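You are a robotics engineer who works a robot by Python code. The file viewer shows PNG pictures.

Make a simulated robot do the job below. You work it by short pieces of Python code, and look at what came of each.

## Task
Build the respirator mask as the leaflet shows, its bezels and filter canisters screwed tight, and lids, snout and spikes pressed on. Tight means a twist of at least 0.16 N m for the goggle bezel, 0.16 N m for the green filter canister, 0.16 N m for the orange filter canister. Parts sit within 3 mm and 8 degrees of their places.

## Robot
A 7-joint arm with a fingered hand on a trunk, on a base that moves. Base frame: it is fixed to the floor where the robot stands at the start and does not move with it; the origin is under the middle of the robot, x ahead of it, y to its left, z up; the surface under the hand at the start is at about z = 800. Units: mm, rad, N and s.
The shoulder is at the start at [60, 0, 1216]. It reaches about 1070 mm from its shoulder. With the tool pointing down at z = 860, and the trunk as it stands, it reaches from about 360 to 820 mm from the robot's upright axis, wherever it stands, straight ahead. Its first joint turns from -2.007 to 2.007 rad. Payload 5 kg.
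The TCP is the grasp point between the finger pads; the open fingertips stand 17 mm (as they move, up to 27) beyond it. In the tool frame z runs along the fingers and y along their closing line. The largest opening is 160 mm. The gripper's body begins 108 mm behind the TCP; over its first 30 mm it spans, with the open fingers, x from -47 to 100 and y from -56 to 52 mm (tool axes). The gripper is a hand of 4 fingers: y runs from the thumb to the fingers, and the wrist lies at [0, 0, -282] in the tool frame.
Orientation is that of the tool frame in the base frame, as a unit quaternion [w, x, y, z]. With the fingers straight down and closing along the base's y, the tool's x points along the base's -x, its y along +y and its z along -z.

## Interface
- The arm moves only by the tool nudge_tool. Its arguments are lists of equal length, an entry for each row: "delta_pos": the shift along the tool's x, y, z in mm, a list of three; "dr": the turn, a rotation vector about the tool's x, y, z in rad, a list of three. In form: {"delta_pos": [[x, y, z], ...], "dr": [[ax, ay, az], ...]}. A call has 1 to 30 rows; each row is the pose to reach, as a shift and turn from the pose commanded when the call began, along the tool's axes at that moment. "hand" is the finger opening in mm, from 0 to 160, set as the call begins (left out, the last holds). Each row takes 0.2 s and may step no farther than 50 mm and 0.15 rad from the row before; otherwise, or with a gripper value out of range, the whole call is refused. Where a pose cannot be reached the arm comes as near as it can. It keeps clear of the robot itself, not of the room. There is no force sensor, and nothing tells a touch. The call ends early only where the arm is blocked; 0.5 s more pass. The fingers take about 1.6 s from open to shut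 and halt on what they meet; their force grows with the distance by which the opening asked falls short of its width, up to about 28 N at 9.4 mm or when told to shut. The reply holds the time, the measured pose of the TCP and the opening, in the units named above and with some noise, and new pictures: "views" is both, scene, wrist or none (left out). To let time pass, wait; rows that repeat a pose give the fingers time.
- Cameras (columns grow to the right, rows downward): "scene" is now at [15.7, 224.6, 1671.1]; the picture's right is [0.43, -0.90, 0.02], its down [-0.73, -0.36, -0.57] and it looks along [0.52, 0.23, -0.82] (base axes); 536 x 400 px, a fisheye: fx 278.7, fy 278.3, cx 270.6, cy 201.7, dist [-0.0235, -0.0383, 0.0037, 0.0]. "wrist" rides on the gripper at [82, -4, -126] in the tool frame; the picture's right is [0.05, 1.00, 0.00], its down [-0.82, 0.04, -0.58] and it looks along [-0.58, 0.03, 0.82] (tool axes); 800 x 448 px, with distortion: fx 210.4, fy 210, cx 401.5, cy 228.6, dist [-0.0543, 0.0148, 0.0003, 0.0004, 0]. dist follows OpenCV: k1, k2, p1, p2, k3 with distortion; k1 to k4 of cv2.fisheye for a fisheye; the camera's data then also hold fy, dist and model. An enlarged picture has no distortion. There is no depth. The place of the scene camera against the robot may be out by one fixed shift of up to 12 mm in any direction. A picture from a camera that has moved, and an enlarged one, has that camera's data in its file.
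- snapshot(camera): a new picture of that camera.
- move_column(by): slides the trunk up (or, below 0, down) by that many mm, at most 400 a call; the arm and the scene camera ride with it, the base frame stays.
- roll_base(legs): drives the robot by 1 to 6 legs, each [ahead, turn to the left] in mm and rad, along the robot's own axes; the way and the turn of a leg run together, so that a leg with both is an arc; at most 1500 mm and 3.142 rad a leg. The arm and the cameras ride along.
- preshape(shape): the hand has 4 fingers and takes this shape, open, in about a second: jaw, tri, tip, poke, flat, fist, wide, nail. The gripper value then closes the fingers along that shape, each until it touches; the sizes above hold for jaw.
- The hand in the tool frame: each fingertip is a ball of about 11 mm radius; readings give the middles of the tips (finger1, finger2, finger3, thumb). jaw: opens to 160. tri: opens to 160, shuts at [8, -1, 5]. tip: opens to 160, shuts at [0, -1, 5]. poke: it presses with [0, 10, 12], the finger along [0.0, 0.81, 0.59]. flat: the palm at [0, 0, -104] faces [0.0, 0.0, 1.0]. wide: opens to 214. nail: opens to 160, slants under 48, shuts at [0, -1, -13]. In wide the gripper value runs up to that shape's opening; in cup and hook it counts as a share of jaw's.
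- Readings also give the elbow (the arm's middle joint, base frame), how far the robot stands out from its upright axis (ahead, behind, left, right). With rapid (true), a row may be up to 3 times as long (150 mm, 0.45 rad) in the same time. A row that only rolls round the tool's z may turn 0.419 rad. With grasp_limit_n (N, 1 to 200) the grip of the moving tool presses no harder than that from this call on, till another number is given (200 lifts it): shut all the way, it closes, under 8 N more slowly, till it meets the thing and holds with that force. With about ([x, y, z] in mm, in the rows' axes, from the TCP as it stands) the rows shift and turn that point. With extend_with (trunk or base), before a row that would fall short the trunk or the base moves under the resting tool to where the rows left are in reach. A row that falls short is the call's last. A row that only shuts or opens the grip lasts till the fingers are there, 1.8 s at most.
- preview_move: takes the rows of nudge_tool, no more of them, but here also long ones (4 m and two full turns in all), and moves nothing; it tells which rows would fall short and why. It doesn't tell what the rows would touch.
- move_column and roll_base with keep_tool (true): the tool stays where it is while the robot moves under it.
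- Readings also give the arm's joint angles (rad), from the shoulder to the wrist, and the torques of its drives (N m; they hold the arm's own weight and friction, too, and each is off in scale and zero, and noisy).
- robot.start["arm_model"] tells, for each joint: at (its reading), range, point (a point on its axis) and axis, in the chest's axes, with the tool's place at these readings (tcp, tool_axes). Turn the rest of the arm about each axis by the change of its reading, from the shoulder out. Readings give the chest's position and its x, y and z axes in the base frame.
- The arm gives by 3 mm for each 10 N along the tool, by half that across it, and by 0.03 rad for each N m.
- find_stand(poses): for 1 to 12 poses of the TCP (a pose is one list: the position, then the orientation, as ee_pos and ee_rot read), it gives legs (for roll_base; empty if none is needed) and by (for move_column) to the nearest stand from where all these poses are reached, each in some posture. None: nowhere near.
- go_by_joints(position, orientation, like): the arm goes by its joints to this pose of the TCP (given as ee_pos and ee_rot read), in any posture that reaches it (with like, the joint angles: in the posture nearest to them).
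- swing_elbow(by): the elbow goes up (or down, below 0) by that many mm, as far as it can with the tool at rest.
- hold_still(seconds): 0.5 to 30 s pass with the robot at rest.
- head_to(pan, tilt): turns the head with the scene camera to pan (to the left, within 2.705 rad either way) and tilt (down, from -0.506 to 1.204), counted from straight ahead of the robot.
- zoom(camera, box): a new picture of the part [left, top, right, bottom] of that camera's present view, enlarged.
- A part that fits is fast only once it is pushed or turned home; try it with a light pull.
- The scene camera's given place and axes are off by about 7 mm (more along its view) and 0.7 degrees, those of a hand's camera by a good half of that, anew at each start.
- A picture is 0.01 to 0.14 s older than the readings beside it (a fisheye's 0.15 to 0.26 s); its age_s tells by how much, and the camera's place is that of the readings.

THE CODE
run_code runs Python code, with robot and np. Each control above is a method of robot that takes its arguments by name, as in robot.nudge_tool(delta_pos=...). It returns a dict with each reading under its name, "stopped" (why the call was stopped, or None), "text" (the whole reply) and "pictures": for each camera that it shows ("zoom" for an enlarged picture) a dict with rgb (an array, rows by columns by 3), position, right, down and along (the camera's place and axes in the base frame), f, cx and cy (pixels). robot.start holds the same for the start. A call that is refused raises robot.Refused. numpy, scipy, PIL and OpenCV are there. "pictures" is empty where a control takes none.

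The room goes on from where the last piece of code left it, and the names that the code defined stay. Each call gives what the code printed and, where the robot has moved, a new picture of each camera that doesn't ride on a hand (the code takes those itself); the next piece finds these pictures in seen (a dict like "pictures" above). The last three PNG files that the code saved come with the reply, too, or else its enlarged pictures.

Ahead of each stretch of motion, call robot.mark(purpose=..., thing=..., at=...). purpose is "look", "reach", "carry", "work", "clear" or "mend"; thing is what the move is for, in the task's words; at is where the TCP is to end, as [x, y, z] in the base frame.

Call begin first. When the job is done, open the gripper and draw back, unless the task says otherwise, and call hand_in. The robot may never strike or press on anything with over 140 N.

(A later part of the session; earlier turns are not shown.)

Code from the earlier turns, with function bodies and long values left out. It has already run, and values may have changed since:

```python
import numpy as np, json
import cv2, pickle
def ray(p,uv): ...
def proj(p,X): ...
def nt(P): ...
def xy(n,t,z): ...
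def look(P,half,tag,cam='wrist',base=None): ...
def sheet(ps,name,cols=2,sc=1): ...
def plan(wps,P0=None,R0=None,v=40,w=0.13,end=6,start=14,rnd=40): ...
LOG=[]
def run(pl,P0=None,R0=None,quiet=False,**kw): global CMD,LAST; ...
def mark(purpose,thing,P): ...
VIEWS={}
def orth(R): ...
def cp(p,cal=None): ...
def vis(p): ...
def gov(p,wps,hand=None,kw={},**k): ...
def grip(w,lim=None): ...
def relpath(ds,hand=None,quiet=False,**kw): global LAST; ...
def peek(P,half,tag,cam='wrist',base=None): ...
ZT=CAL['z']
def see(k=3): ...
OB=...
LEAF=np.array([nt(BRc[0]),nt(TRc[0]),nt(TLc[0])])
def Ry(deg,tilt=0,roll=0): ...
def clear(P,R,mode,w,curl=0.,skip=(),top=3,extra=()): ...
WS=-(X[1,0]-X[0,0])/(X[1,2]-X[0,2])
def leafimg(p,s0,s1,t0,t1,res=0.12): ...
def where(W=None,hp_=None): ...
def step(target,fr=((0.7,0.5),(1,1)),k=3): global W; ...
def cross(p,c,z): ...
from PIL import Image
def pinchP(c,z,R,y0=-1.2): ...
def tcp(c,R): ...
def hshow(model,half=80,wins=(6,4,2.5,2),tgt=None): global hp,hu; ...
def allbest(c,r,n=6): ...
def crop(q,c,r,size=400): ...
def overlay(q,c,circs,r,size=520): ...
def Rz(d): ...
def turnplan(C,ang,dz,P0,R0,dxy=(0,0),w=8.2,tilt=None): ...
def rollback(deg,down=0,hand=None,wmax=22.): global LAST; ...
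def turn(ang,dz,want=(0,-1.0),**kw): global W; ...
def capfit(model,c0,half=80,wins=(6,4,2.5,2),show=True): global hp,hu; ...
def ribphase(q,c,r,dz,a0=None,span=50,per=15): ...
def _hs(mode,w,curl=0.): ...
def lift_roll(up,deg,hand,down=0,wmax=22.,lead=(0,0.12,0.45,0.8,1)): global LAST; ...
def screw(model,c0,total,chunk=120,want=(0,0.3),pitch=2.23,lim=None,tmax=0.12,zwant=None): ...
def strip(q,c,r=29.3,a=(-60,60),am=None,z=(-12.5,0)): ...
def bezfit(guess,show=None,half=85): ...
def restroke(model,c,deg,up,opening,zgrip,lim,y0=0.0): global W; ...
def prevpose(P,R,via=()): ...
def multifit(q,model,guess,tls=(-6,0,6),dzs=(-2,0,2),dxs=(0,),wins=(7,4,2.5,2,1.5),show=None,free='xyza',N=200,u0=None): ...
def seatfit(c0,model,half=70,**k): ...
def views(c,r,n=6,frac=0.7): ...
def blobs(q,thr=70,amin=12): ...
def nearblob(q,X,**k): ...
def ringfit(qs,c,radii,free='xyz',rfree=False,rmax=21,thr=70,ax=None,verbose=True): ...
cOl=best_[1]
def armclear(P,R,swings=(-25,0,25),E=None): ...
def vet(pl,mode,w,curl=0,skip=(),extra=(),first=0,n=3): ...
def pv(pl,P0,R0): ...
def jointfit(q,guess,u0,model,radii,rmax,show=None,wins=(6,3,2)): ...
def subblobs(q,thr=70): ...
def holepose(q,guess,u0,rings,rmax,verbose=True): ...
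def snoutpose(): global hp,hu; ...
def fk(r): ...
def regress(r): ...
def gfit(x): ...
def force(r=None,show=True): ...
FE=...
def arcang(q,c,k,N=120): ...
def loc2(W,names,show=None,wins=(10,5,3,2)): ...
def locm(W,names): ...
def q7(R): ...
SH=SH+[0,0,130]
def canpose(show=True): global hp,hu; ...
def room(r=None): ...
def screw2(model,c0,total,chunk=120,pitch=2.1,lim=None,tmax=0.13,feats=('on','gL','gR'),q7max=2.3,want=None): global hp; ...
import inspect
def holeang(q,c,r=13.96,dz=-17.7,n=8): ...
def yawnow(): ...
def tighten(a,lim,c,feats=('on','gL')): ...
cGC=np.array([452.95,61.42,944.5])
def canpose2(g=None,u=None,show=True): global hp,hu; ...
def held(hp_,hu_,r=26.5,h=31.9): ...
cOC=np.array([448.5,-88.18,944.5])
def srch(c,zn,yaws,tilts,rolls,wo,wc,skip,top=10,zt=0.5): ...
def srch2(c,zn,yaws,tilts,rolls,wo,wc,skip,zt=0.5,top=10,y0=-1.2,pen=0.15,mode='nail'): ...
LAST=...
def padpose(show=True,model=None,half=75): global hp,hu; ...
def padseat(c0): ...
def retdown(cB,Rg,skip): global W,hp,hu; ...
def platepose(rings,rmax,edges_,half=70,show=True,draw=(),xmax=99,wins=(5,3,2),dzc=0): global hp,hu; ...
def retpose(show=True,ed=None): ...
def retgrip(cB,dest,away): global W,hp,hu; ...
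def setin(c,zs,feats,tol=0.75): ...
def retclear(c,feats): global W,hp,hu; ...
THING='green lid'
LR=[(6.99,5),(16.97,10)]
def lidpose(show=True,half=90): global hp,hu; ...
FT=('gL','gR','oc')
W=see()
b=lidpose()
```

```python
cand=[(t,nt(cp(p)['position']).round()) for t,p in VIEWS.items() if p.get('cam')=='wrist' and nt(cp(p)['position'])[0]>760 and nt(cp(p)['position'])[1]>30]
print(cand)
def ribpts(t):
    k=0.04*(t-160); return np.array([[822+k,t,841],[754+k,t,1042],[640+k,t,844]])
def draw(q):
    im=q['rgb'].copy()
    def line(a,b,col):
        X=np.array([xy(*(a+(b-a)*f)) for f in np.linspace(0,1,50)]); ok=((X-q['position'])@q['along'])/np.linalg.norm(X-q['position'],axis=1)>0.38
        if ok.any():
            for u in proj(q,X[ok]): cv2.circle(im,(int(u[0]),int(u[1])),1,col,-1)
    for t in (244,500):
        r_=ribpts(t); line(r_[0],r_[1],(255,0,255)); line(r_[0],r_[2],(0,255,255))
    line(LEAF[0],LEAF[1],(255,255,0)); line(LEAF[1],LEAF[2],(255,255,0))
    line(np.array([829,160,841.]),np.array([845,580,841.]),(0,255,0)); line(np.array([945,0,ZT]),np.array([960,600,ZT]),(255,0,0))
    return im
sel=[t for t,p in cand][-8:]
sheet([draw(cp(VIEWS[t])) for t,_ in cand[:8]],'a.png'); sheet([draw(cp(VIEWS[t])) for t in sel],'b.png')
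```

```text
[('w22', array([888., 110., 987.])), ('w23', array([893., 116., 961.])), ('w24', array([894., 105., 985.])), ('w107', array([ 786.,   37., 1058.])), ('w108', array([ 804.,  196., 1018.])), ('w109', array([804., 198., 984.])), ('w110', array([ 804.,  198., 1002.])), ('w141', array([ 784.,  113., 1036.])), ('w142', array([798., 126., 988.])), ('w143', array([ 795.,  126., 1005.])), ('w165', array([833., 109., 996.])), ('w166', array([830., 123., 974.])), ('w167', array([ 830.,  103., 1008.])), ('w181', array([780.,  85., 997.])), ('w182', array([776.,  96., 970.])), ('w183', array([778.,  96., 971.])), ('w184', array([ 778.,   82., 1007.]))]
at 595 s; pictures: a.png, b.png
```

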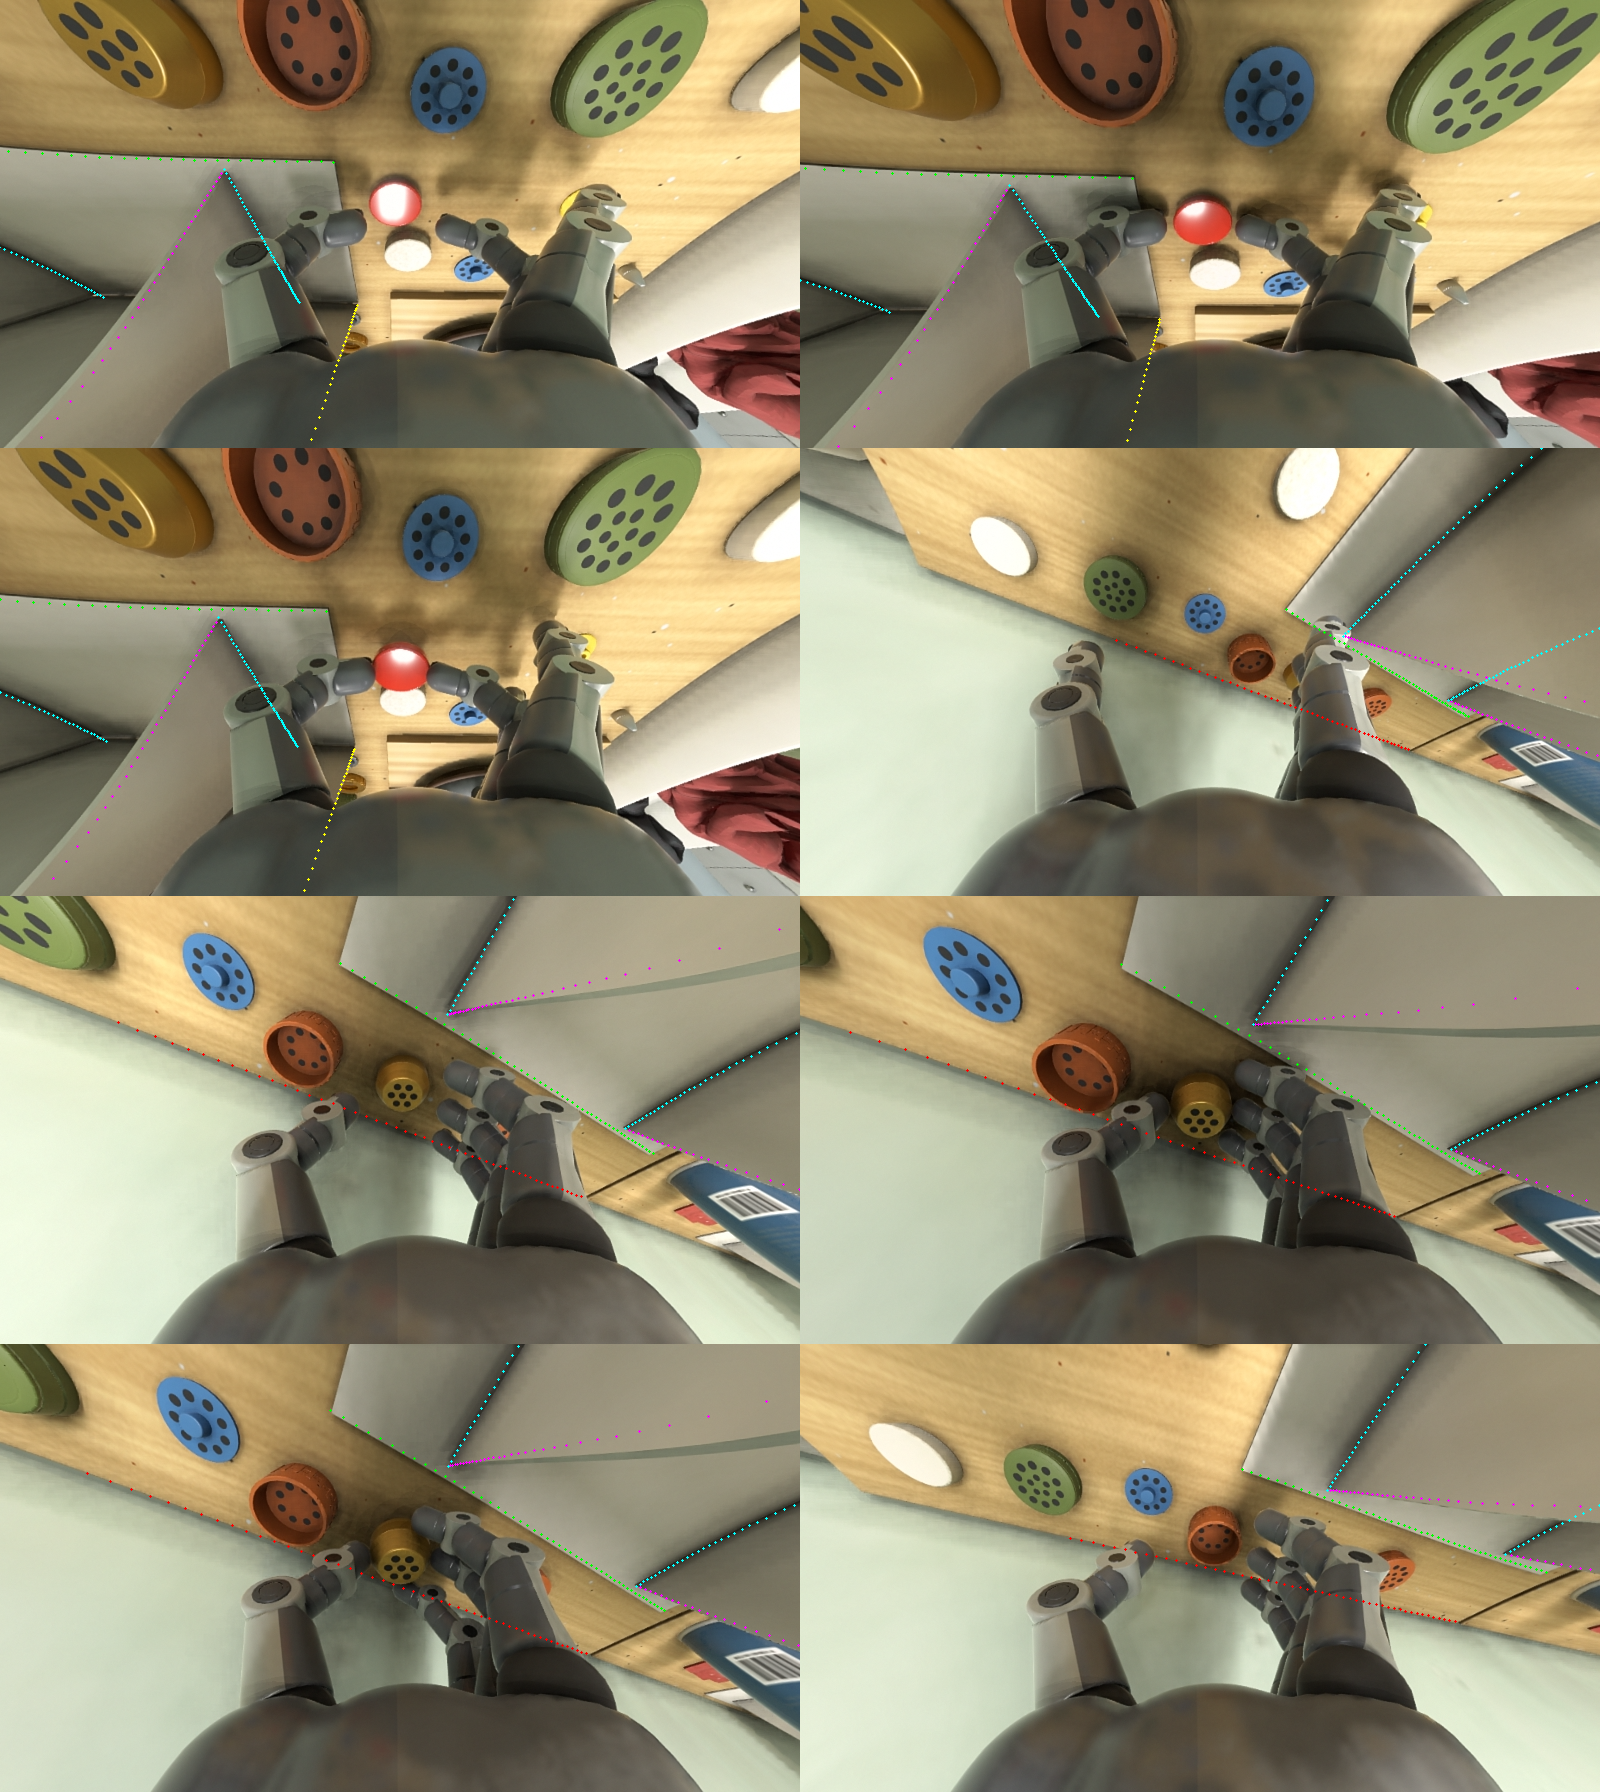

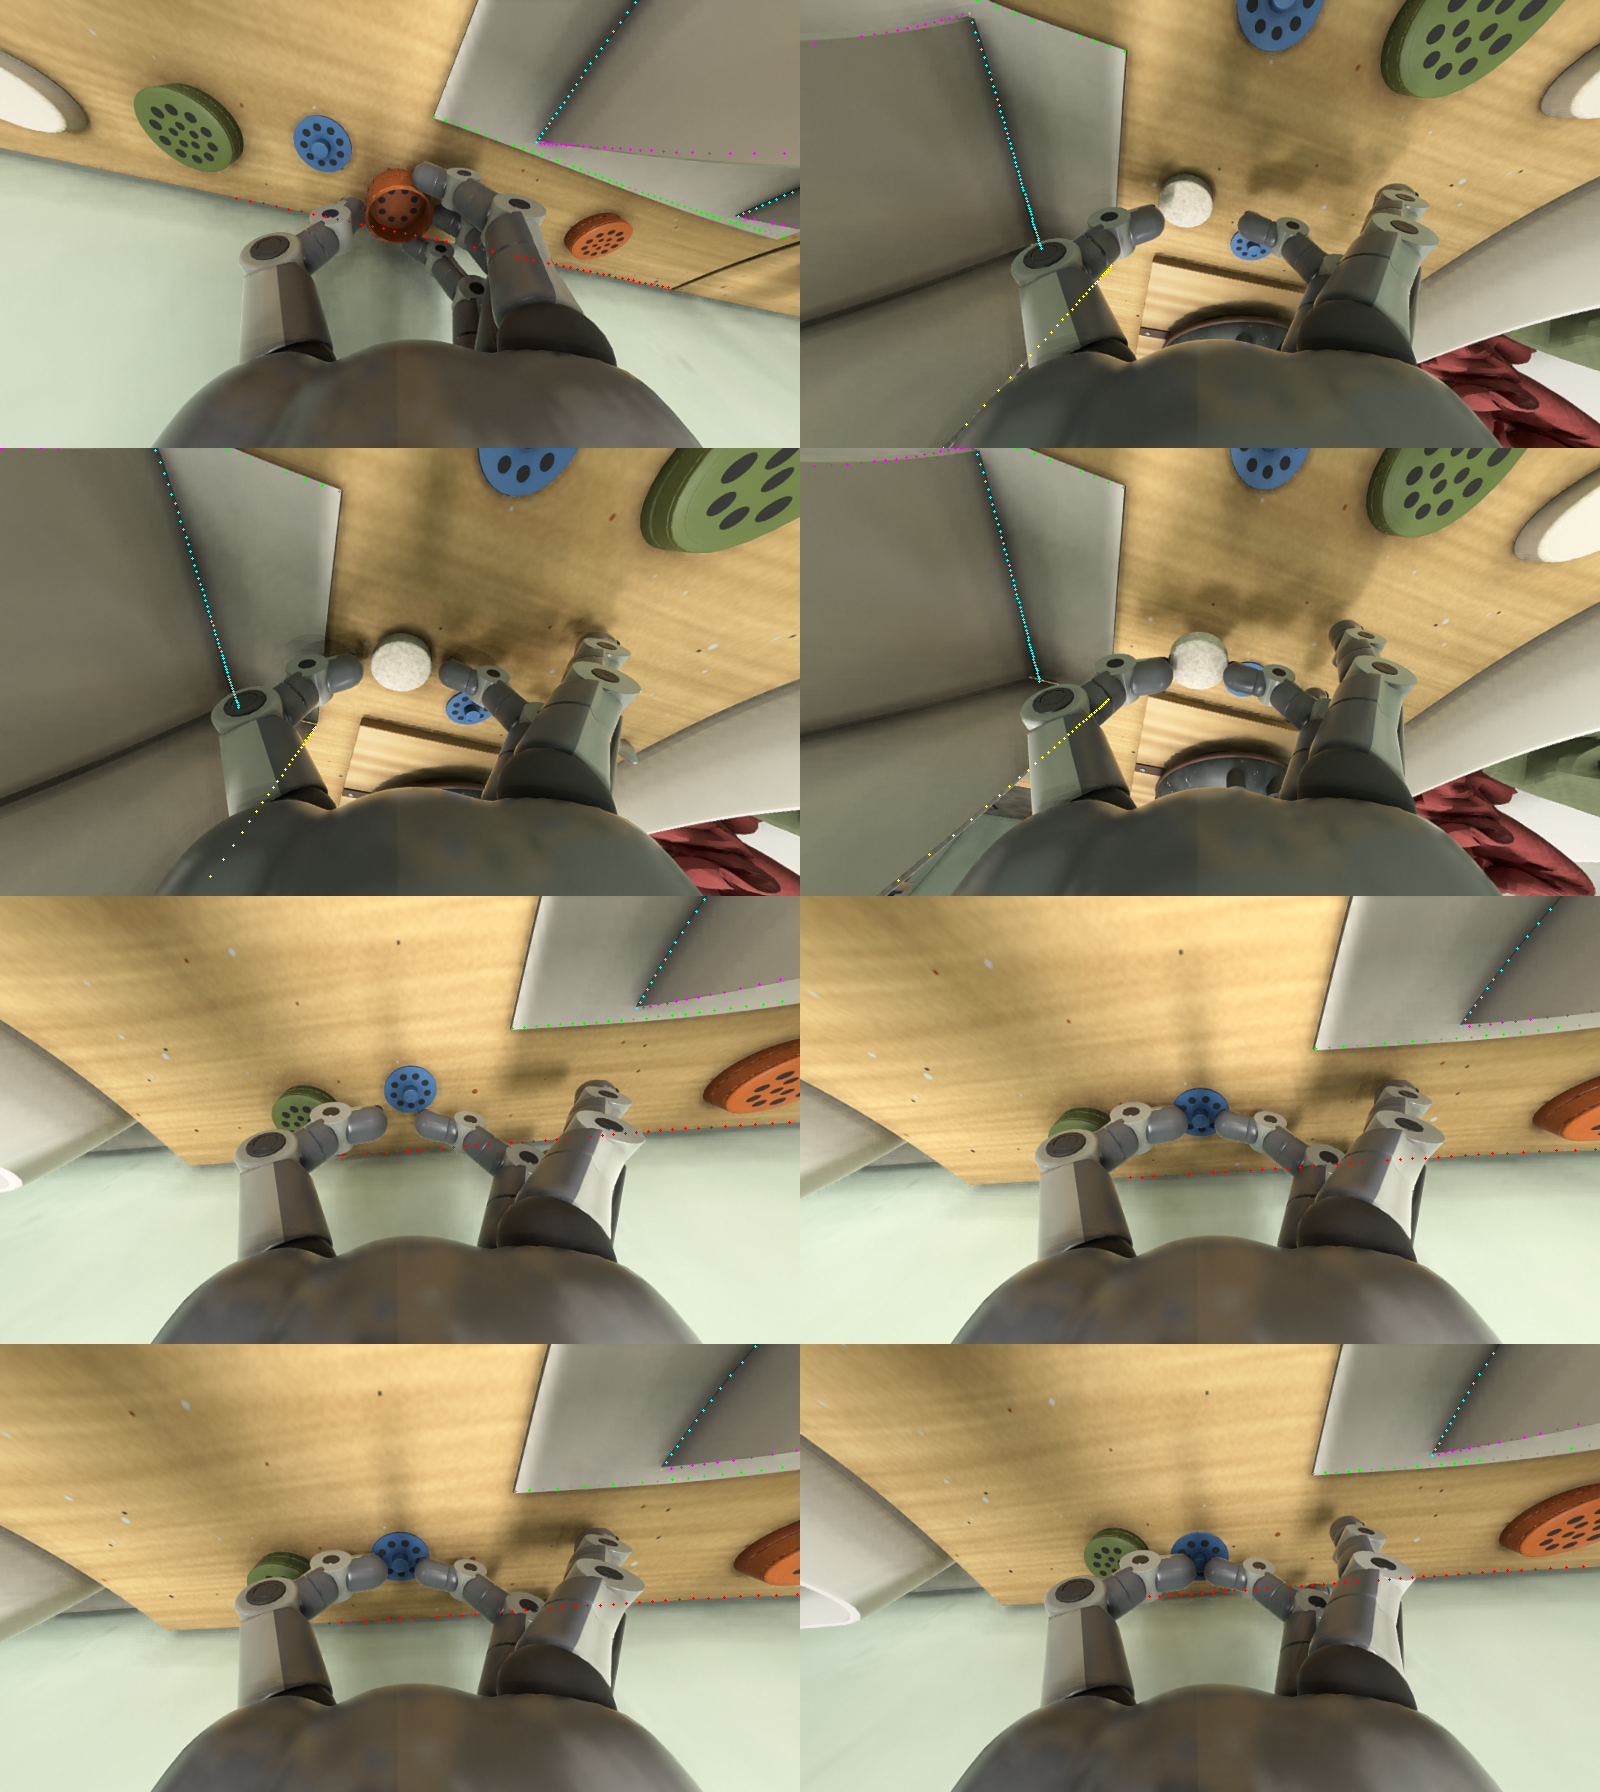

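```python
def cutt(q,u,t0=244):
    d=nt(ray(q,np.array(u,float))[0]); o=nt(q['position']); nrm=np.array([0.042,1,0]); s=(np.array([825,t0,0])-o)@nrm/(d@nrm); return o+s*d
ims=[]
for tag in ('w108','w109','w110','w22','w141'):
    q=cp(VIEWS[tag]); im=cv2.resize(q['rgb'],None,fx=2,fy=2,interpolation=cv2.INTER_CUBIC)
    for ws,col in ((0.337,(255,0,255)),(0.28,(0,255,255)),(0.22,(255,255,0)),(0.126,(0,255,0))):
        X=np.array([xy(825.4-ws*(z-841),244+0.042*ws*(z-841),z) for z in np.arange(841,1100,6)]); ok=((X-q['position'])@q['along'])/np.linalg.norm(X-q['position'],axis=1)>0.38
        for u in proj(q,X[ok]): cv2.circle(im,(int(2*u[0]),int(2*u[1])),2,col,-1)
    ims.append(im)
sheet([ims[0][:500,800:],ims[1][:500,800:],ims[2][:500,800:],ims[3][396:,:800],ims[4][:500,800:]],'a.png')
```

```text
at 595 s; pictures: a.png
```

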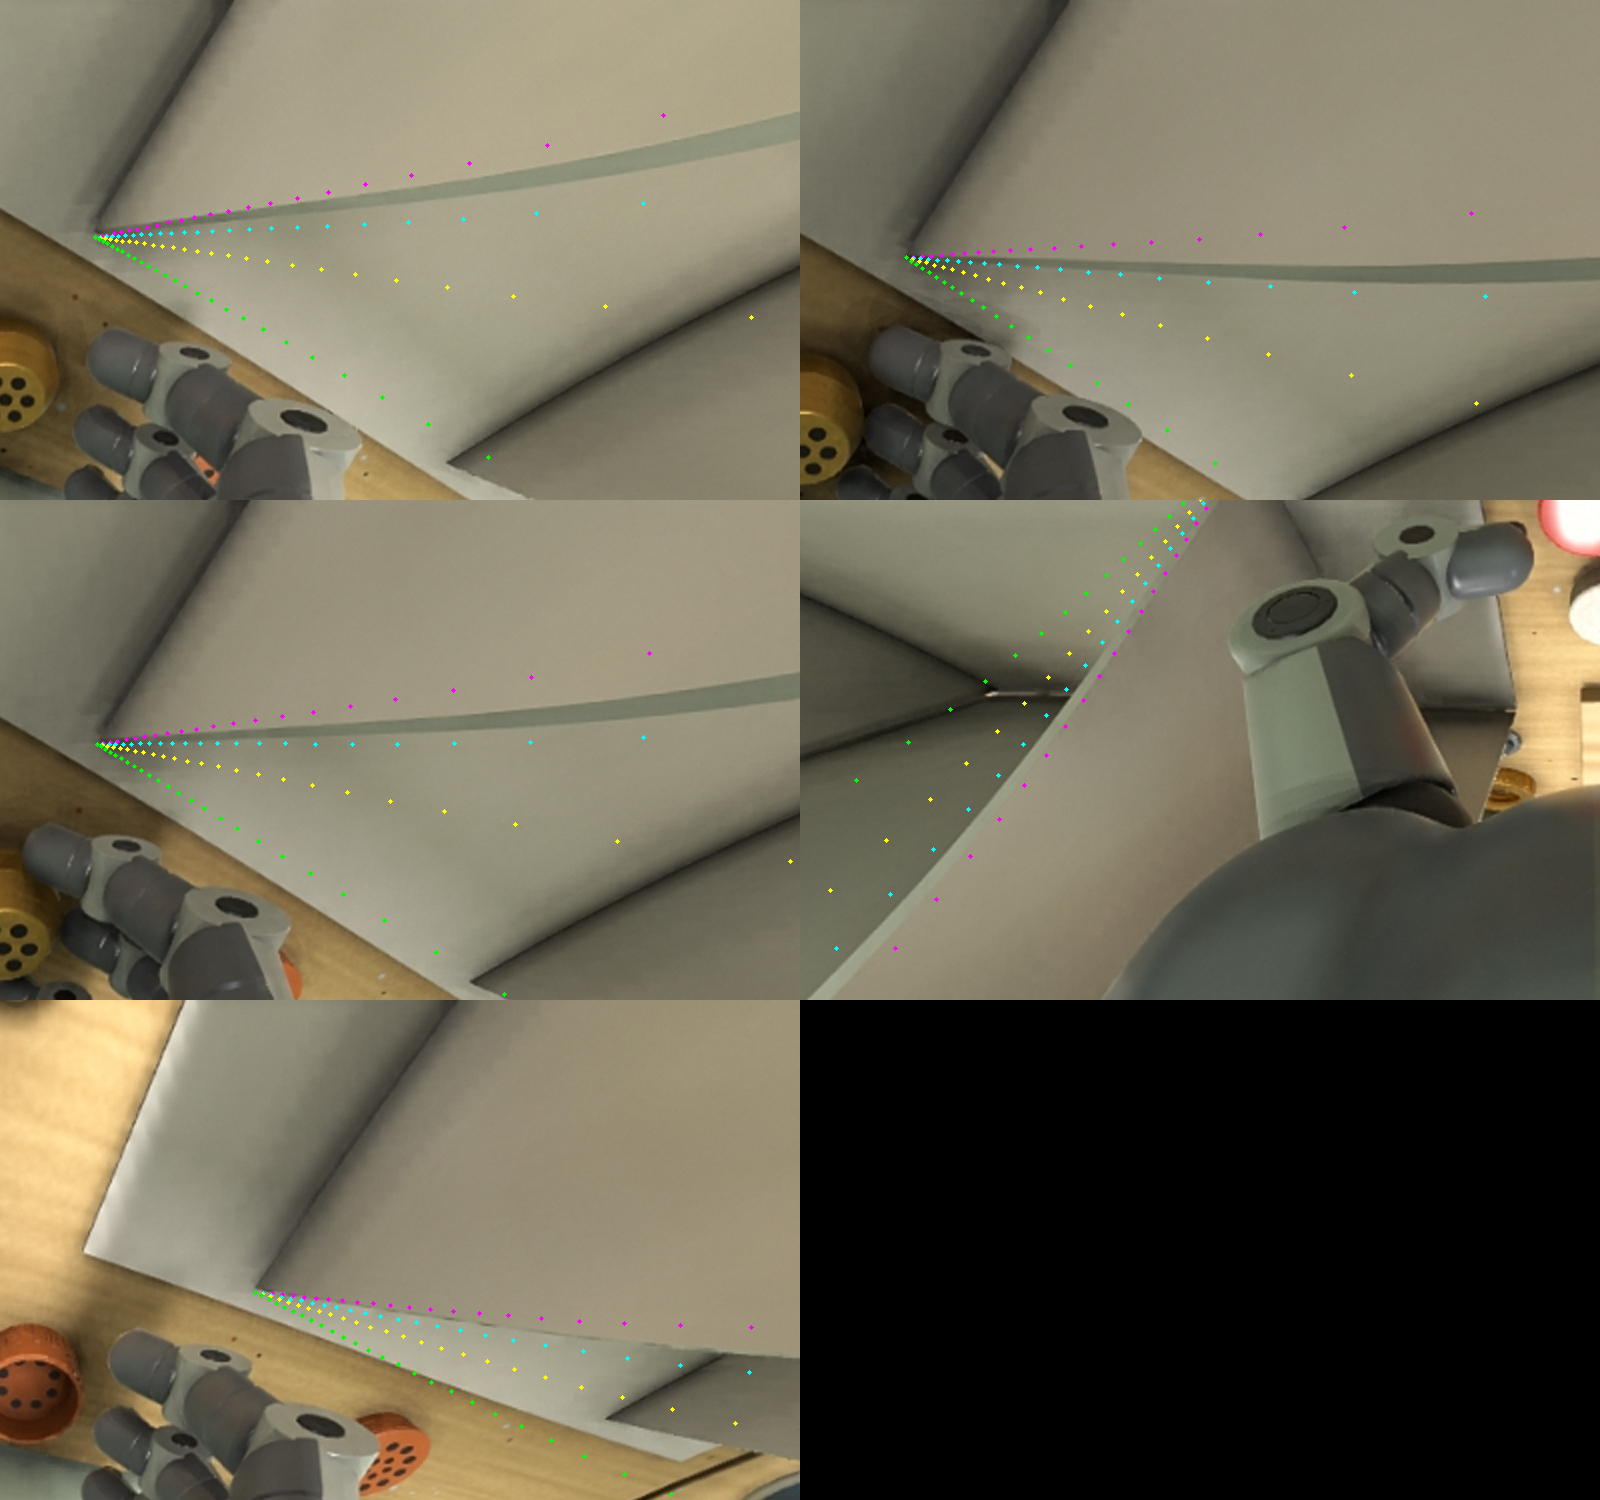

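```python
src=inspect.getsource(clear)
src=src.replace("D['wedge']=np.hypot(max(244-X[1],X[1]-510,0),max(b,f_,0))-r","tt_=X[1]+0.042*(X[0]-825); D['rib']=np.hypot(min(max(243-tt_,tt_-250,0),max(496-tt_,tt_-508,0)),max(b,f_,0))-r")
exec(src); WS=0.303
def poseclear(n,t,z,y,tl,ro=0,w=60,curl=0,ex=()):
    R=Ry(y,tl,ro); return clear(xy(n,t,z),R,'nail',w,curl,top=1,extra=ex)[0]
import itertools,time
t0=time.time()
for t in (60,110,140,170,210,250,280,310,340,374):
    res=[]
    for n,z,y,tl in itertools.product((880,886,892),(900,918,935),(0,10,20,30),(3,6)):
        k,d=poseclear(n+0.025*(t-244),t,z,y,tl); res.append((d,n,z,y,tl,k))
    res.sort(reverse=True); print(t,res[:4])
print(time.time()-t0)
```

```text
60 [(21.9, 880, 935, 20, 6, 'palm/wall'), (21.9, 880, 918, 20, 6, 'palm/wall'), (21.9, 880, 900, 20, 6, 'palm/wall'), (21.7, 880, 935, 10, 6, 'box/wall')]
110 [(21.7, 880, 935, 10, 6, 'box/wall'), (21.1, 880, 935, 0, 6, 'box/wall'), (21.1, 880, 918, 0, 6, 'box/wall'), (21.1, 880, 900, 0, 6, 'box/wall')]
140 [(20.0, 880, 935, 10, 6, 'spare/rib'), (16.9, 880, 900, 0, 6, 'cam/leaflet'), (15.7, 886, 935, 10, 6, 'box/wall'), (15.7, 886, 918, 10, 6, 'box/wall')]
170 [(15.7, 886, 900, 10, 6, 'box/wall'), (15.1, 886, 935, 20, 6, 'spare/rib'), (12.8, 880, 900, 10, 3, 'box/wall'), (12.1, 886, 900, 0, 6, 'cam/leaflet')]
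210 [(15.9, 886, 900, 20, 6, 'palm/wall'), (14.8, 880, 900, 20, 3, 'box/wall'), (14.0, 886, 900, 10, 6, 'cam/leaflet'), (14.0, 880, 900, 20, 6, 'cam/leaflet')]
250 [(18.1, 880, 900, 30, 6, 'palm/wall'), (15.9, 886, 900, 20, 6, 'palm/wall'), (14.8, 880, 900, 20, 3, 'box/wall'), (13.3, 880, 900, 20, 6, 'cam/leaflet')]
280 [(12.6, 880, 918, 30, 3, 'palm/wall'), (12.6, 880, 900, 30, 3, 'palm/wall'), (12.1, 886, 918, 30, 6, 'palm/wall'), (12.1, 886, 900, 30, 6, 'palm/wall')]
310 [(12.6, 880, 918, 30, 3, 'palm/wall'), (12.4, 886, 900, 10, 6, 'cam/leaflet'), (12.1, 886, 918, 30, 6, 'palm/wall'), (12.0, 880, 900, 20, 3, 'cam/rib')]
340 [(18.1, 880, 900, 30, 6, 'palm/wall'), (15.9, 886, 900, 20, 6, 'palm/wall'), (14.5, 880, 900, 20, 3, 'cam/leaflet'), (12.6, 880, 900, 30, 3, 'palm/wall')]
374 [(18.1, 880, 900, 30, 6, 'palm/wall'), (12.6, 880, 900, 30, 3, 'palm/wall'), (12.1, 886, 918, 30, 6, 'palm/wall'), (12.1, 886, 900, 30, 6, 'palm/wall')]
24.538085222244263
at 595 s; pictures: none, as the robot has not moved
```

```python
RgO=Ry(4,5.5); PgO=xy(cOl[0],cOl[1],ZT+13.6)-RgO@np.array([0,-2.0,0])
COR=[(xy(858,15,930),Ry(3,6)),(xy(882,110,908),Ry(3,6)),(xy(884,175,904),Ry(12,6)),(xy(886,250,904),Ry(22,6)),(xy(887,308,904),Ry(20,5.5)),(PgO+xy(-3,-8,27),Ry(7,5.5))]
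pl=plan(COR[1:],*COR[0],v=26,start=14,end=6,rnd=25)
for P,R in pl+[(PgO,RgO)]:
    print(nt(P).round(),clear(P,R,'nail',60,0,top=2),[armclear(P,R,swings=(s,)) for s in (-65,-45,-25,0,25,45,65)])
r=robot.preview_move(delta_pos=[[0,0,-5]],dr=[[0,0,0]]); print(list(r.keys()))
for r in LOG[::-1]:
    P=nt(np.array(r['ee_pos']))
    if P[0]>860 and P[1]>140 and P[2]<880: print(P.round(),nt(np.array(r['elbow'])).round(),nt(np.array(r['chest'] if 'chest' in r else [0,0,0.])).round())
```

```text
[861.  27. 927.] [('box/wall', 34.7), ('palm/wall', 43.2)] [112.1, 118.6, 118.6, 118.6, 118.6, 118.6, 118.6]
[867.  50. 922.] [('box/wall', 29.4), ('palm/wall', 37.9)] [96.4, 99.8, 99.8, 99.8, 99.8, 99.8, 99.8]
[873.  73. 916.] [('box/wall', 24.2), ('palm/wall', 32.7)] [82.0, 82.9, 82.9, 82.9, 82.9, 82.9, 82.9]
[878.  97. 911.] [('box/wall', 19.2), ('palm/wall', 27.7)] [68.3, 68.3, 68.3, 68.3, 68.3, 68.3, 68.3]
[882. 120. 908.] [('box/wall', 16.3), ('palm/wall', 24.1)] [57.1, 57.1, 57.1, 57.1, 57.1, 57.1, 57.1]
[883. 144. 906.] [('box/wall', 16.0), ('palm/wall', 21.8)] [50.0, 50.0, 50.0, 50.0, 50.0, 50.0, 50.0]
[884. 169. 905.] [('cam/leaflet', 16.1), ('box/wall', 16.2)] [47.6, 47.6, 47.6, 47.6, 47.6, 47.6, 47.6]
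[884. 193. 904.] [('cam/leaflet', 14.0), ('box/wall', 16.5)] [47.2, 47.2, 47.2, 47.2, 47.2, 47.2, 47.2]
[885. 217. 904.] [('cam/leaflet', 15.4), ('box/wall', 17.0)] [47.2, 47.2, 47.2, 47.2, 47.2, 47.2, 47.2]
[886. 242. 904.] [('palm/wall', 15.7), ('cam/leaflet', 17.0)] [47.3, 47.3, 47.3, 47.3, 47.3, 47.3, 47.3]
[886. 266. 904.] [('cam/rib', 10.8), ('palm/wall', 15.3)] [47.5, 47.5, 47.5, 47.5, 47.5, 47.5, 47.5]
[887. 290. 904.] [('cam/rib', 3.5), ('palm/wall', 15.4)] [47.6, 47.6, 47.6, 47.6, 47.6, 47.6, 47.6]
[888. 314. 900.] [('cam/rib', 14.1), ('palm/wall', 15.6)] [44.9, 44.9, 44.9, 44.9, 44.9, 44.9, 44.9]
[889. 336. 892.] [('box/wall', 14.3), ('palm/wall', 17.0)] [38.6, 38.6, 38.6, 38.6, 38.6, 38.6, 38.6]
[890. 353. 885.] [('box/wall', 13.2), ('fingernail/olid', 16.7)] [33.6, 33.6, 33.6, 33.6, 33.6, 33.6, 33.6]
[890. 363. 881.] [('box/wall', 12.6), ('fingernail/olid', 12.9)] [30.9, 30.9, 30.9, 30.9, 30.9, 30.9, 30.9]
[891. 368. 879.] [('fingernail/olid', 12.1), ('box/wall', 12.3)] [29.5, 29.5, 29.5, 29.5, 29.5, 29.5, 29.5]
[894. 376. 852.] [('thumb/olid', -0.6), ('finger/olid', 3.0)] [7.6, 12.8, 16.2, 16.9, 16.9, 16.2, 12.0]
['stopped', 'text', 'every row is in reach', 'fingertips at the last pose, as now bent (base frame)', 'pictures']
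[893. 152. 869.] [ 516.   15. 1301.] [0. 0. 0.]
[893. 152. 868.] [ 516.   15. 1301.] [0. 0. 0.]
[897. 153. 869.] [ 515.   22. 1298.] [0. 0. 0.]
[892. 238. 878.] [ 536.  157. 1365.] [0. 0. 0.]
[891. 237. 862.] [ 541.  155. 1354.] [0. 0. 0.]
[892. 238. 862.] [ 541.  155. 1354.] [0. 0. 0.]
at 595 s; pictures: scene
```

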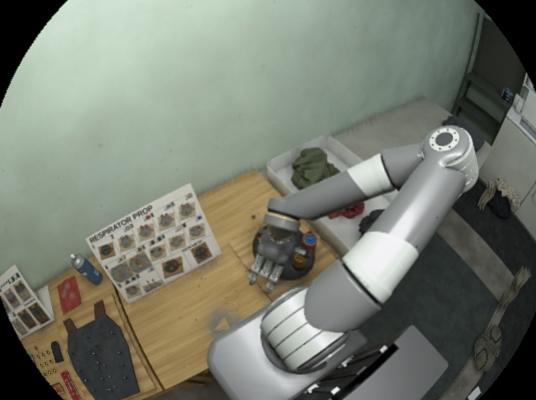

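```python
COR=[(xy(858,15,930),Ry(3,6)),(xy(882,110,908),Ry(3,6)),(xy(884,175,904),Ry(12,6)),(xy(885.5,245,909),Ry(25,5.5)),(xy(887,305,914),Ry(27,5)),(xy(889,340,900),Ry(16,5.5)),(PgO+xy(-3,-6,27),Ry(6,5.5))]
P0,R0=vis(W)
pl0=[(P0+[0,0,-1.7],R0),(P0+[0,0,-1.7],R0),(P0+[0,0,1],R0)]+plan([(P0+[0,0,32],R0),(xy(560,30,1003),Ry(15,5)),(xy(740,-15,980),Ry(5,5)),COR[0]],P0+[0,0,1],R0,v=38,start=8,end=22,rnd=30)
pl1=plan(COR[1:],*COR[0],v=24,start=22,end=6,rnd=20)
a=vet(pl0,'nail',56,skip=('glidon','gcan'),n=3); a2=vet(pl0[6:],'nail',56,n=2); b=vet(pl1,'nail',60,n=5)
fine=[(pl1[i][0]*(1-f)+pl1[i+1][0]*f,pl1[i][1]) for i in range(len(pl1)-1) for f in (0.33,0.66)]; b2=vet(fine,'nail',60,n=3)
go=min(a,a2,b,b2)>7 and pv(pl0+pl1,P0,R0); print(go,len(pl0),len(pl1))
```

```text
18 rows [(('sparenail/leaflet', 27.8), 12), (('thumbnail/dome', 31.6), 0), (('thumbnail/dome', 31.6), 1)] arm/leaflet 129.2
12 rows [(('sparenail/leaflet', 27.8), 6), (('fingernail/glidon', 28.9), 0)] arm/leaflet 129.2
17 rows [(('palm/wall', 12.0), 11), (('box/wall', 12.3), 16), (('box/wall', 12.6), 15), (('palm/wall', 12.7), 10), (('palm/wall', 13.2), 12)] arm/leaflet 29.4
32 rows [(('cam/rib', 11.2), 21), (('palm/wall', 11.8), 23), (('cam/rib', 11.9), 22)] arm/leaflet 30.2
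every row is in reach
True 18 17
at 595 s; pictures: scene
```

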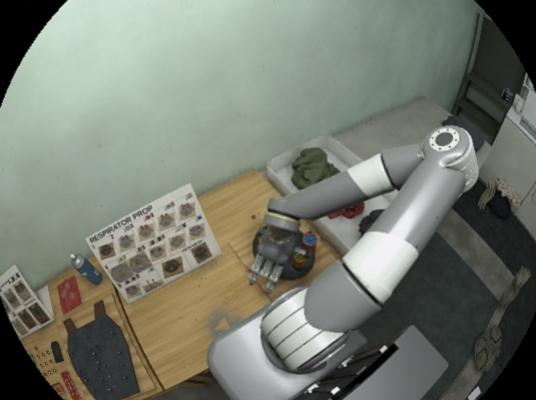

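```python
if go:
    mark('clear',THING,pl0[6][0]); 
    pl0=[(P0+[0,0,-1.7],R0),(P0+[0,0,-1.7],R0),(P0+[0,0,1],R0)]+plan([(P0+[0,0,32],R0)],P0+[0,0,1],R0,v=16,start=6,end=10)
    r=run(pl0,P0,R0,hand=57.,grasp_limit_n=200); W=see(); loc2(W,FT,wins=(10,5,3,2)); P,R=vis(W)
    q=cp(peek(xy(452.95,61.45,955),70,W['tag'],base=W)); holepose(q,R.T@(xy(452.95,61.45,957)-P),R.T@np.array([0,0,1.]),LR,21); Image.fromarray(q['rgb']).resize((1600,896),Image.LANCZOS).save('b.png')
    THING='orange lid'; mark('reach',THING,PgO)
    r=gov(W,[(xy(560,30,1003),Ry(15,5)),(xy(740,-15,980),Ry(5,5)),COR[0],COR[1]],hand=60,v=38,start=12,end=12,rnd=30); W=see(); P0,R0=vis(W); print(nt(np.array(LAST['elbow']))); F,_=force()
    pl1=plan(COR[2:],P0,R0,v=24,start=12,end=6,rnd=20)
    if not r['stopped'] and vet(pl1,'nail',60)>8 and np.linalg.norm(F)<6:
        run(pl1,P0,R0); W=see(); P,R=vis(W); force(); E=nt(np.array(LAST['elbow'])); print('elbow',E,armclear(P,R,E=E),armclear(PgO,RgO,E=E-[0,0,25]))
        q=cp(look(xy(*cOl),85,W['tag'],base=W)); hp,hu=holepose(q,R.T@(xy(*cOl)-P),R.T@np.array([0,0,1.]),LR,21); sheet([q,W],'a.png')
```

```text
t 596.6 ntz [453.   61.5 970.5] yaw 25.0 zax [  89.   19. -996.] grip 56.8 tips [[29.9, 122.8, -12.9], [0.0, 38.8, -5.1], [-30.1, 123.3, -14.5], [0.1, -40.6, -7.1]] 
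   q [1.627, 1.016, 1.122, 2.562, -1.913, 0.932, -1.419] tau [-1.32, -18.19, 9.27, 0.25, -0.17, -0.14, -0.02] trunk [-925.0, 65.0] stopped None
loc 26 specks, good 26 shift [-0.  -1.   0.2] [-0.9 -1.3 -0.1] sd [0.13, 0.09, 0.17]
vis ntz [453.   61.9 970.5] yaw 25.0 zax [  88.   16. -996.]
loc2 [('gL', 22), ('gL', 32), ('gR', 59), ('gR', 47), ('oc', 60), ('oc', 60), ('oc', 34)] inl 0.89 shift [-0.1 -0.1 -0.1] [-0.1 -0.  -0.5]
vis ntz [453.   61.8 970.4] yaw 25.0 zax [  88.   16. -996.]
holes 15 rms px 0.06 centre [452.92, 61.52, 956.96] tilt [0.07, -0.0] in tool [1.34, 0.07, 13.33] [-0.088, -0.023, -0.996]
t 600.4 ntz [882.9 111.1 908.9] yaw 2.8 zax [  99.    9. -995.] grip 59.5 tips [[30.2, 121.8, -12.3], [0.1, 40.6, -3.9], [-30.6, 124.8, -14.3], [0.4, -43.6, -3.4]] 
   q [0.634, 1.443, 1.035, 1.176, -1.593, 1.227, -1.543] tau [-0.4, -35.47, 12.64, -3.08, -0.05, -0.23, -0.05] trunk [-925.0, 65.0] stopped None
loc 11 specks, good 11 shift [ 0.1 -1.2  0.7] [-1.3  0.5 -2. ] sd [0.16, 0.09, 0.1]
vis ntz [882.  111.7 908.4] yaw 3.0 zax [  98.    8. -995.]
[ 507.1    0.3 1342.6]
   force on world [-0.4, -0.4, 1.8] twist -0.01
14 rows [(('palm/wall', 11.8), 8), (('box/wall', 12.3), 13), (('palm/wall', 12.5), 7)] arm/leaflet 29.4
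t 604.3 ntz [889.9 365.2 877.1] yaw 5.5 zax [  97.    7. -995.] grip 59.5 tips [[30.2, 121.8, -12.3], [0.1, 40.6, -3.9], [-30.6, 124.8, -14.3], [0.4, -43.6, -3.4]] 
   q [0.208, 1.531, 1.037, 1.035, -1.656, 1.251, -1.269] tau [-0.77, -37.35, 11.83, -3.11, -0.19, -0.24, -0.03] trunk [-925.0, 65.0] stopped None
loc: only 2 specks
vis ntz [891.4 365.7 878.7] yaw 5.6 zax [  97.    3. -995.]
   force on world [-0.2, -0.6, 2.6] twist -0.00
elbow [ 565.   155.5 1312.7] 29.3 11.2
holes 15 rms px 0.03 centre [895.12, 373.97, 857.34] tilt [-0.09, 0.09] in tool [-2.46, 7.98, 21.65] [-0.095, -0.004, -0.995]
at 604 s; pictures: scene, b.png, a.png
```

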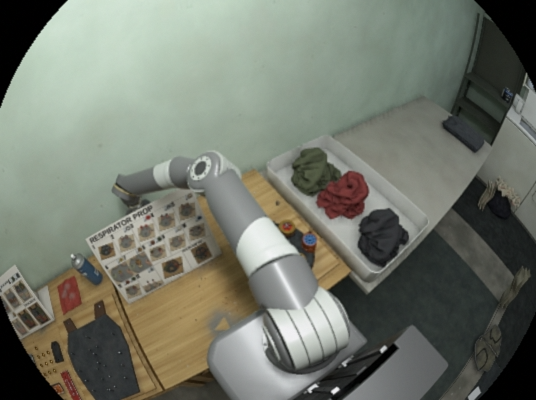

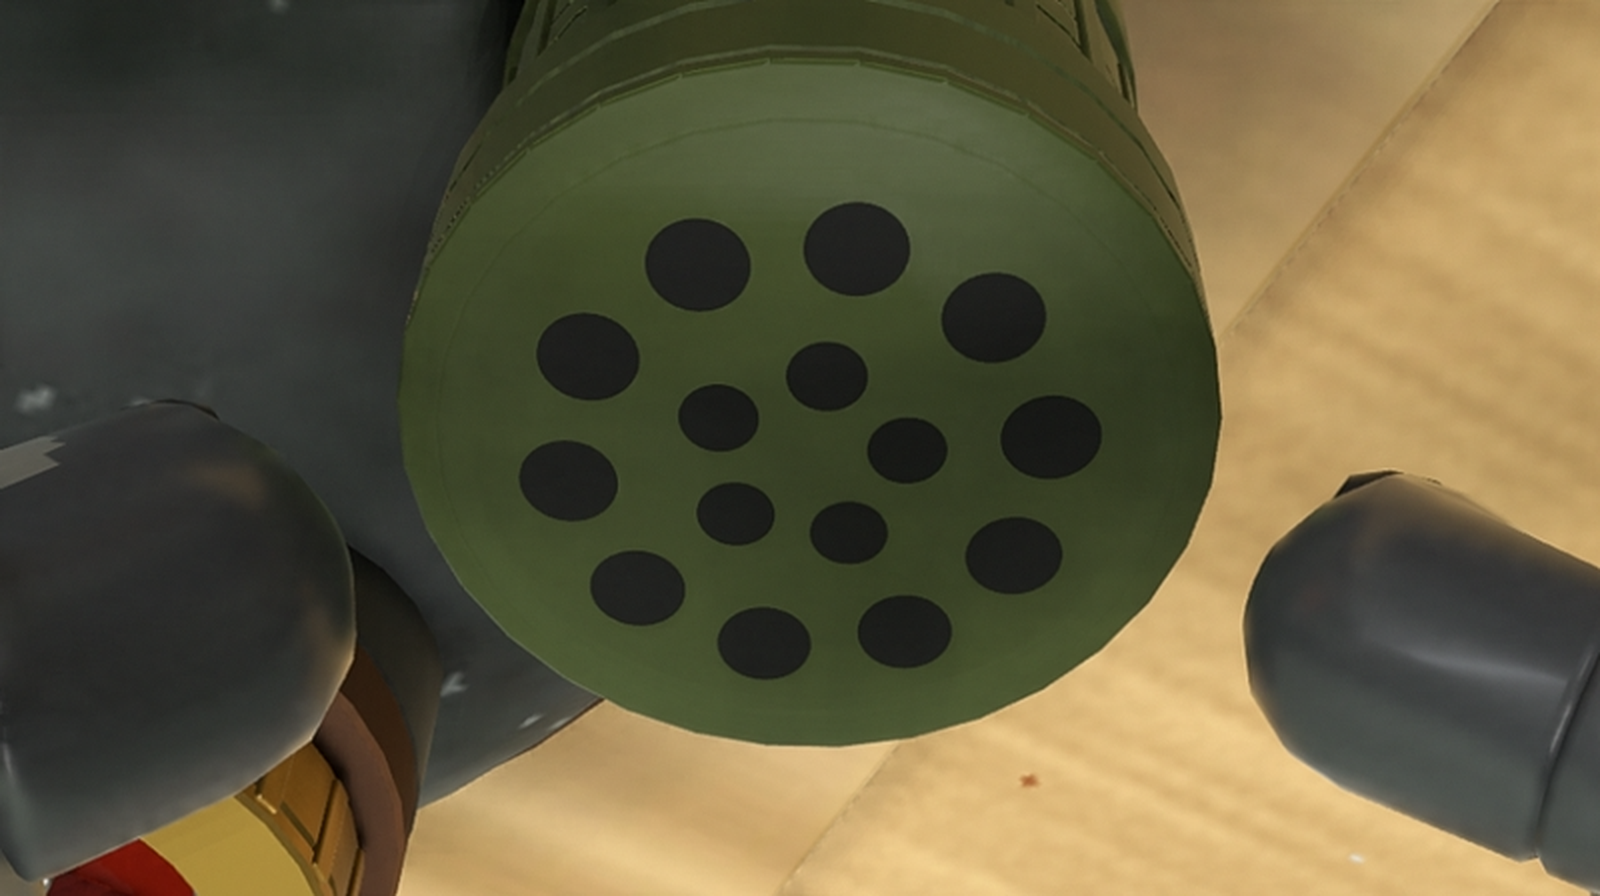

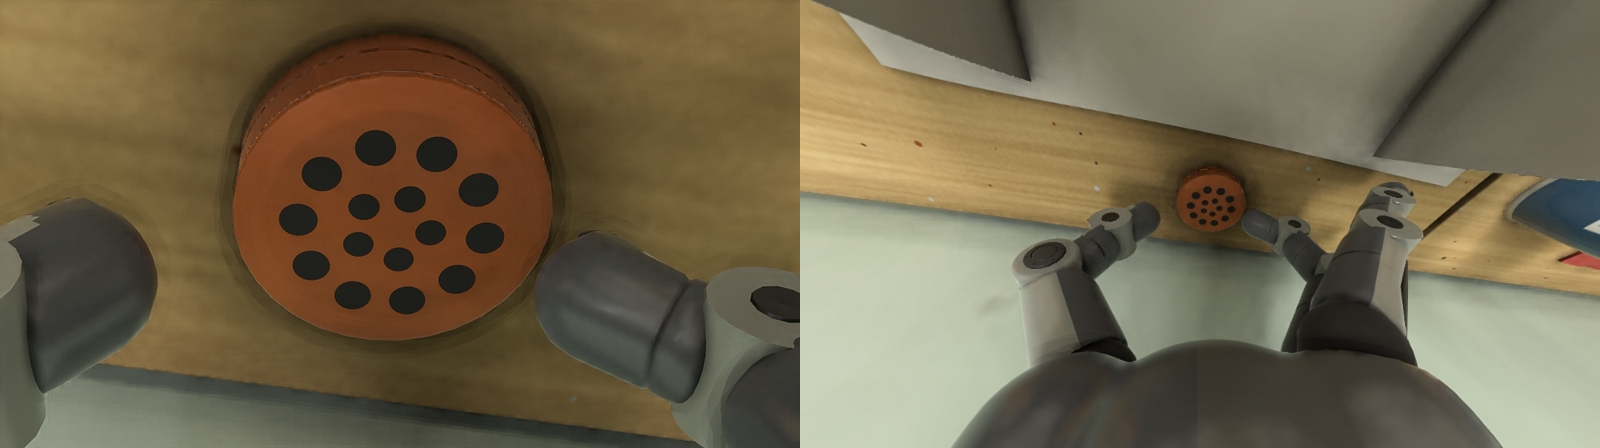

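```python
P0,R0=vis(W); cl=P0+R0@hp; print(nt(cl))
Rg=Ry(4,5.5); Pg=cl-Rg@np.array([-0.6,-1.0,-4.2])
pl=plan([(Pg+xy(-0.5,0,16),Rg),(Pg,Rg)],P0,R0,v=9,start=6,end=2.5,rnd=6)
if pv(pl,P0,R0):
    run(pl,P0,R0); W=see(); P,R=vis(W); q=cp(peek(cl,95,W['tag'],base=W))
    hp,hu=holepose(q,R.T@(cl-P),R.T@np.array([0,0,1.]),LR,21); force(); print('at nail level',hp-6*hu); E=nt(np.array(LAST['elbow'])); print('elbow',E,armclear(P,R,E=E))
    z=robot.zoom(camera='scene',box=[90,140,230,245])['pictures']['zoom']['rgb']; sheet([q['rgb'],z],'a.png')
```

```text
[895.1 374.  857.3]
every row is in reach
t 605.7 ntz [894.3 376.  852.2] yaw 4.1 zax [  95.    8. -995.] grip 59.5 tips [[30.2, 121.8, -12.3], [0.1, 40.6, -3.9], [-30.6, 124.8, -14.3], [0.4, -43.6, -3.4]] 
   q [0.169, 1.597, 1.054, 0.953, -1.686, 1.248, -1.264] tau [-1.32, -37.45, 11.28, -2.65, -0.22, -0.28, -0.02] trunk [-925.0, 65.0] stopped None
loc: only 2 specks
vis ntz [895.7 376.4 852. ] yaw 4.3 zax [  97.    6. -995.]
holes 15 rms px 0.03 centre [894.32, 375.85, 856.66] tilt [0.01, 0.09] in tool [0.96, -0.42, -4.75] [-0.097, 0.001, -0.995]
   force on world [-0.0, -0.3, 2.3] twist -0.01
at nail level [ 1.5 -0.4  1.2]
elbow [ 565.4  168.2 1283.5] 11.3
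at 606 s; pictures: scene, a.png
```

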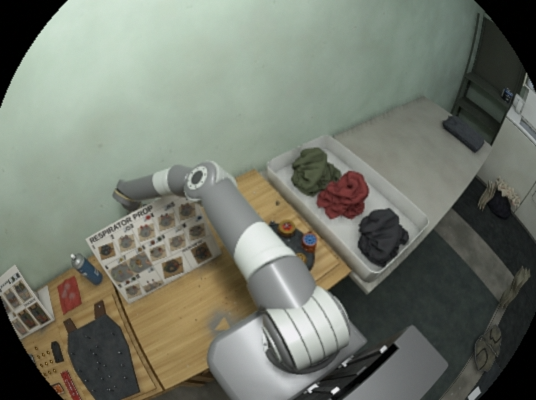

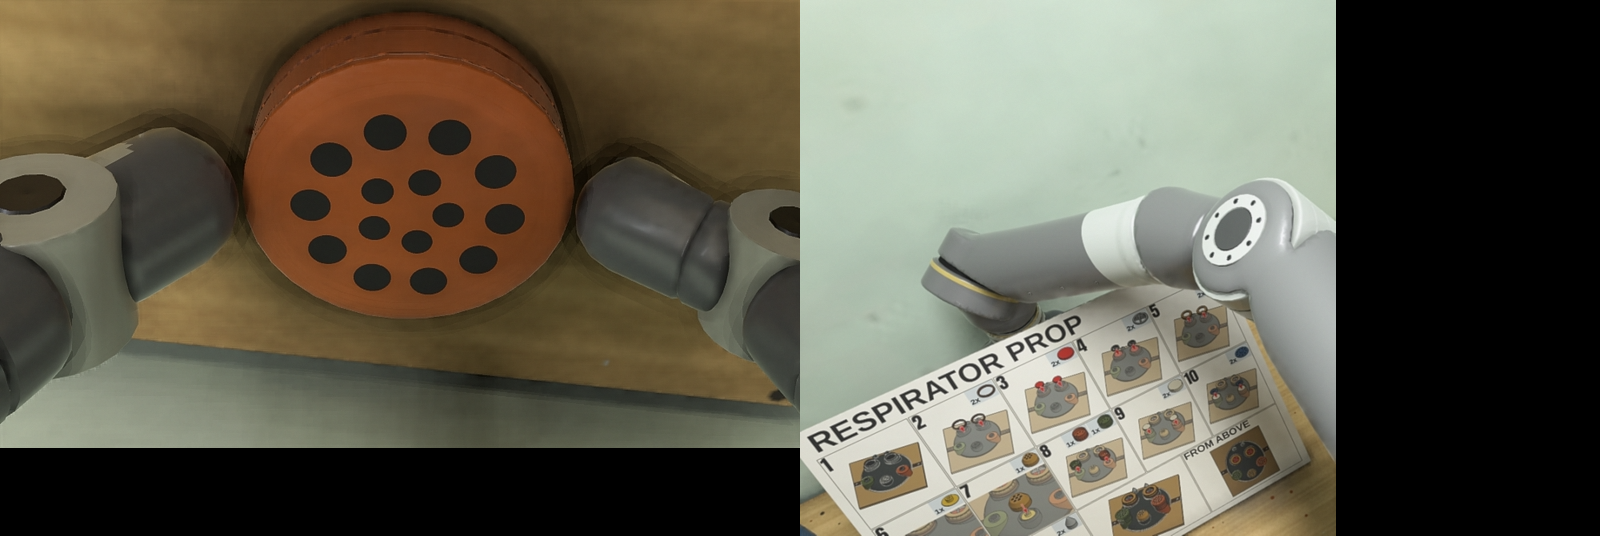

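```python
grip(0,7); mark('carry',THING,xy(cOC[0],cOC[1],955))
relpath([(0,0,0),(0,0,0),(0,0,2),(-0.5,0,6),(-1.5,-1,13),(-3,-4,21),(-4,-8,28)]); W=see(); OB.pop('olid',None); hp=np.array([1.2,-2.2,-3.8]); b=lidpose(); force()
```

```text
t 606.8 ntz [894.3 376.1 852.3] yaw 4.2 zax [  99.   10. -995.] grip 54.0 tips [[31.1, 111.5, -3.9], [0.2, 36.8, -8.1], [-30.0, 114.8, -6.4], [0.4, -39.9, -7.3]] 
   q [0.169, 1.597, 1.054, 0.953, -1.686, 1.246, -1.262] tau [-1.2, -37.53, 11.19, -3.03, -0.16, -0.19, -0.04] trunk [-925.0, 65.0] stopped None
t 609.3 ntz [889.2 367.5 882.4] yaw 4.2 zax [  97.   10. -995.] grip 52.9 tips [[29.4, 95.0, 4.8], [0.2, 36.8, -8.1], [-30.6, 94.0, 4.2], [-0.3, -40.3, -8.6]] 
   q [0.215, 1.531, 1.052, 1.044, -1.669, 1.26, -1.243] tau [-1.42, -36.96, 12.04, -3.28, -0.09, -0.1, -0.1] trunk [-925.0, 65.0] stopped None
loc: only 2 specks
vis ntz [889.7 367.6 882.6] yaw 4.2 zax [  98.   11. -995.]
holes 13 rms px 0.04 centre [887.51, 366.33, 891.07] tilt [-2.28, 2.04] in tool [1.44, -1.04, -8.66] [-0.061, 0.042, -0.997]
   force on world [-0.8, -0.5, 2.9] twist -0.06
at 609 s; pictures: scene, a.png
```

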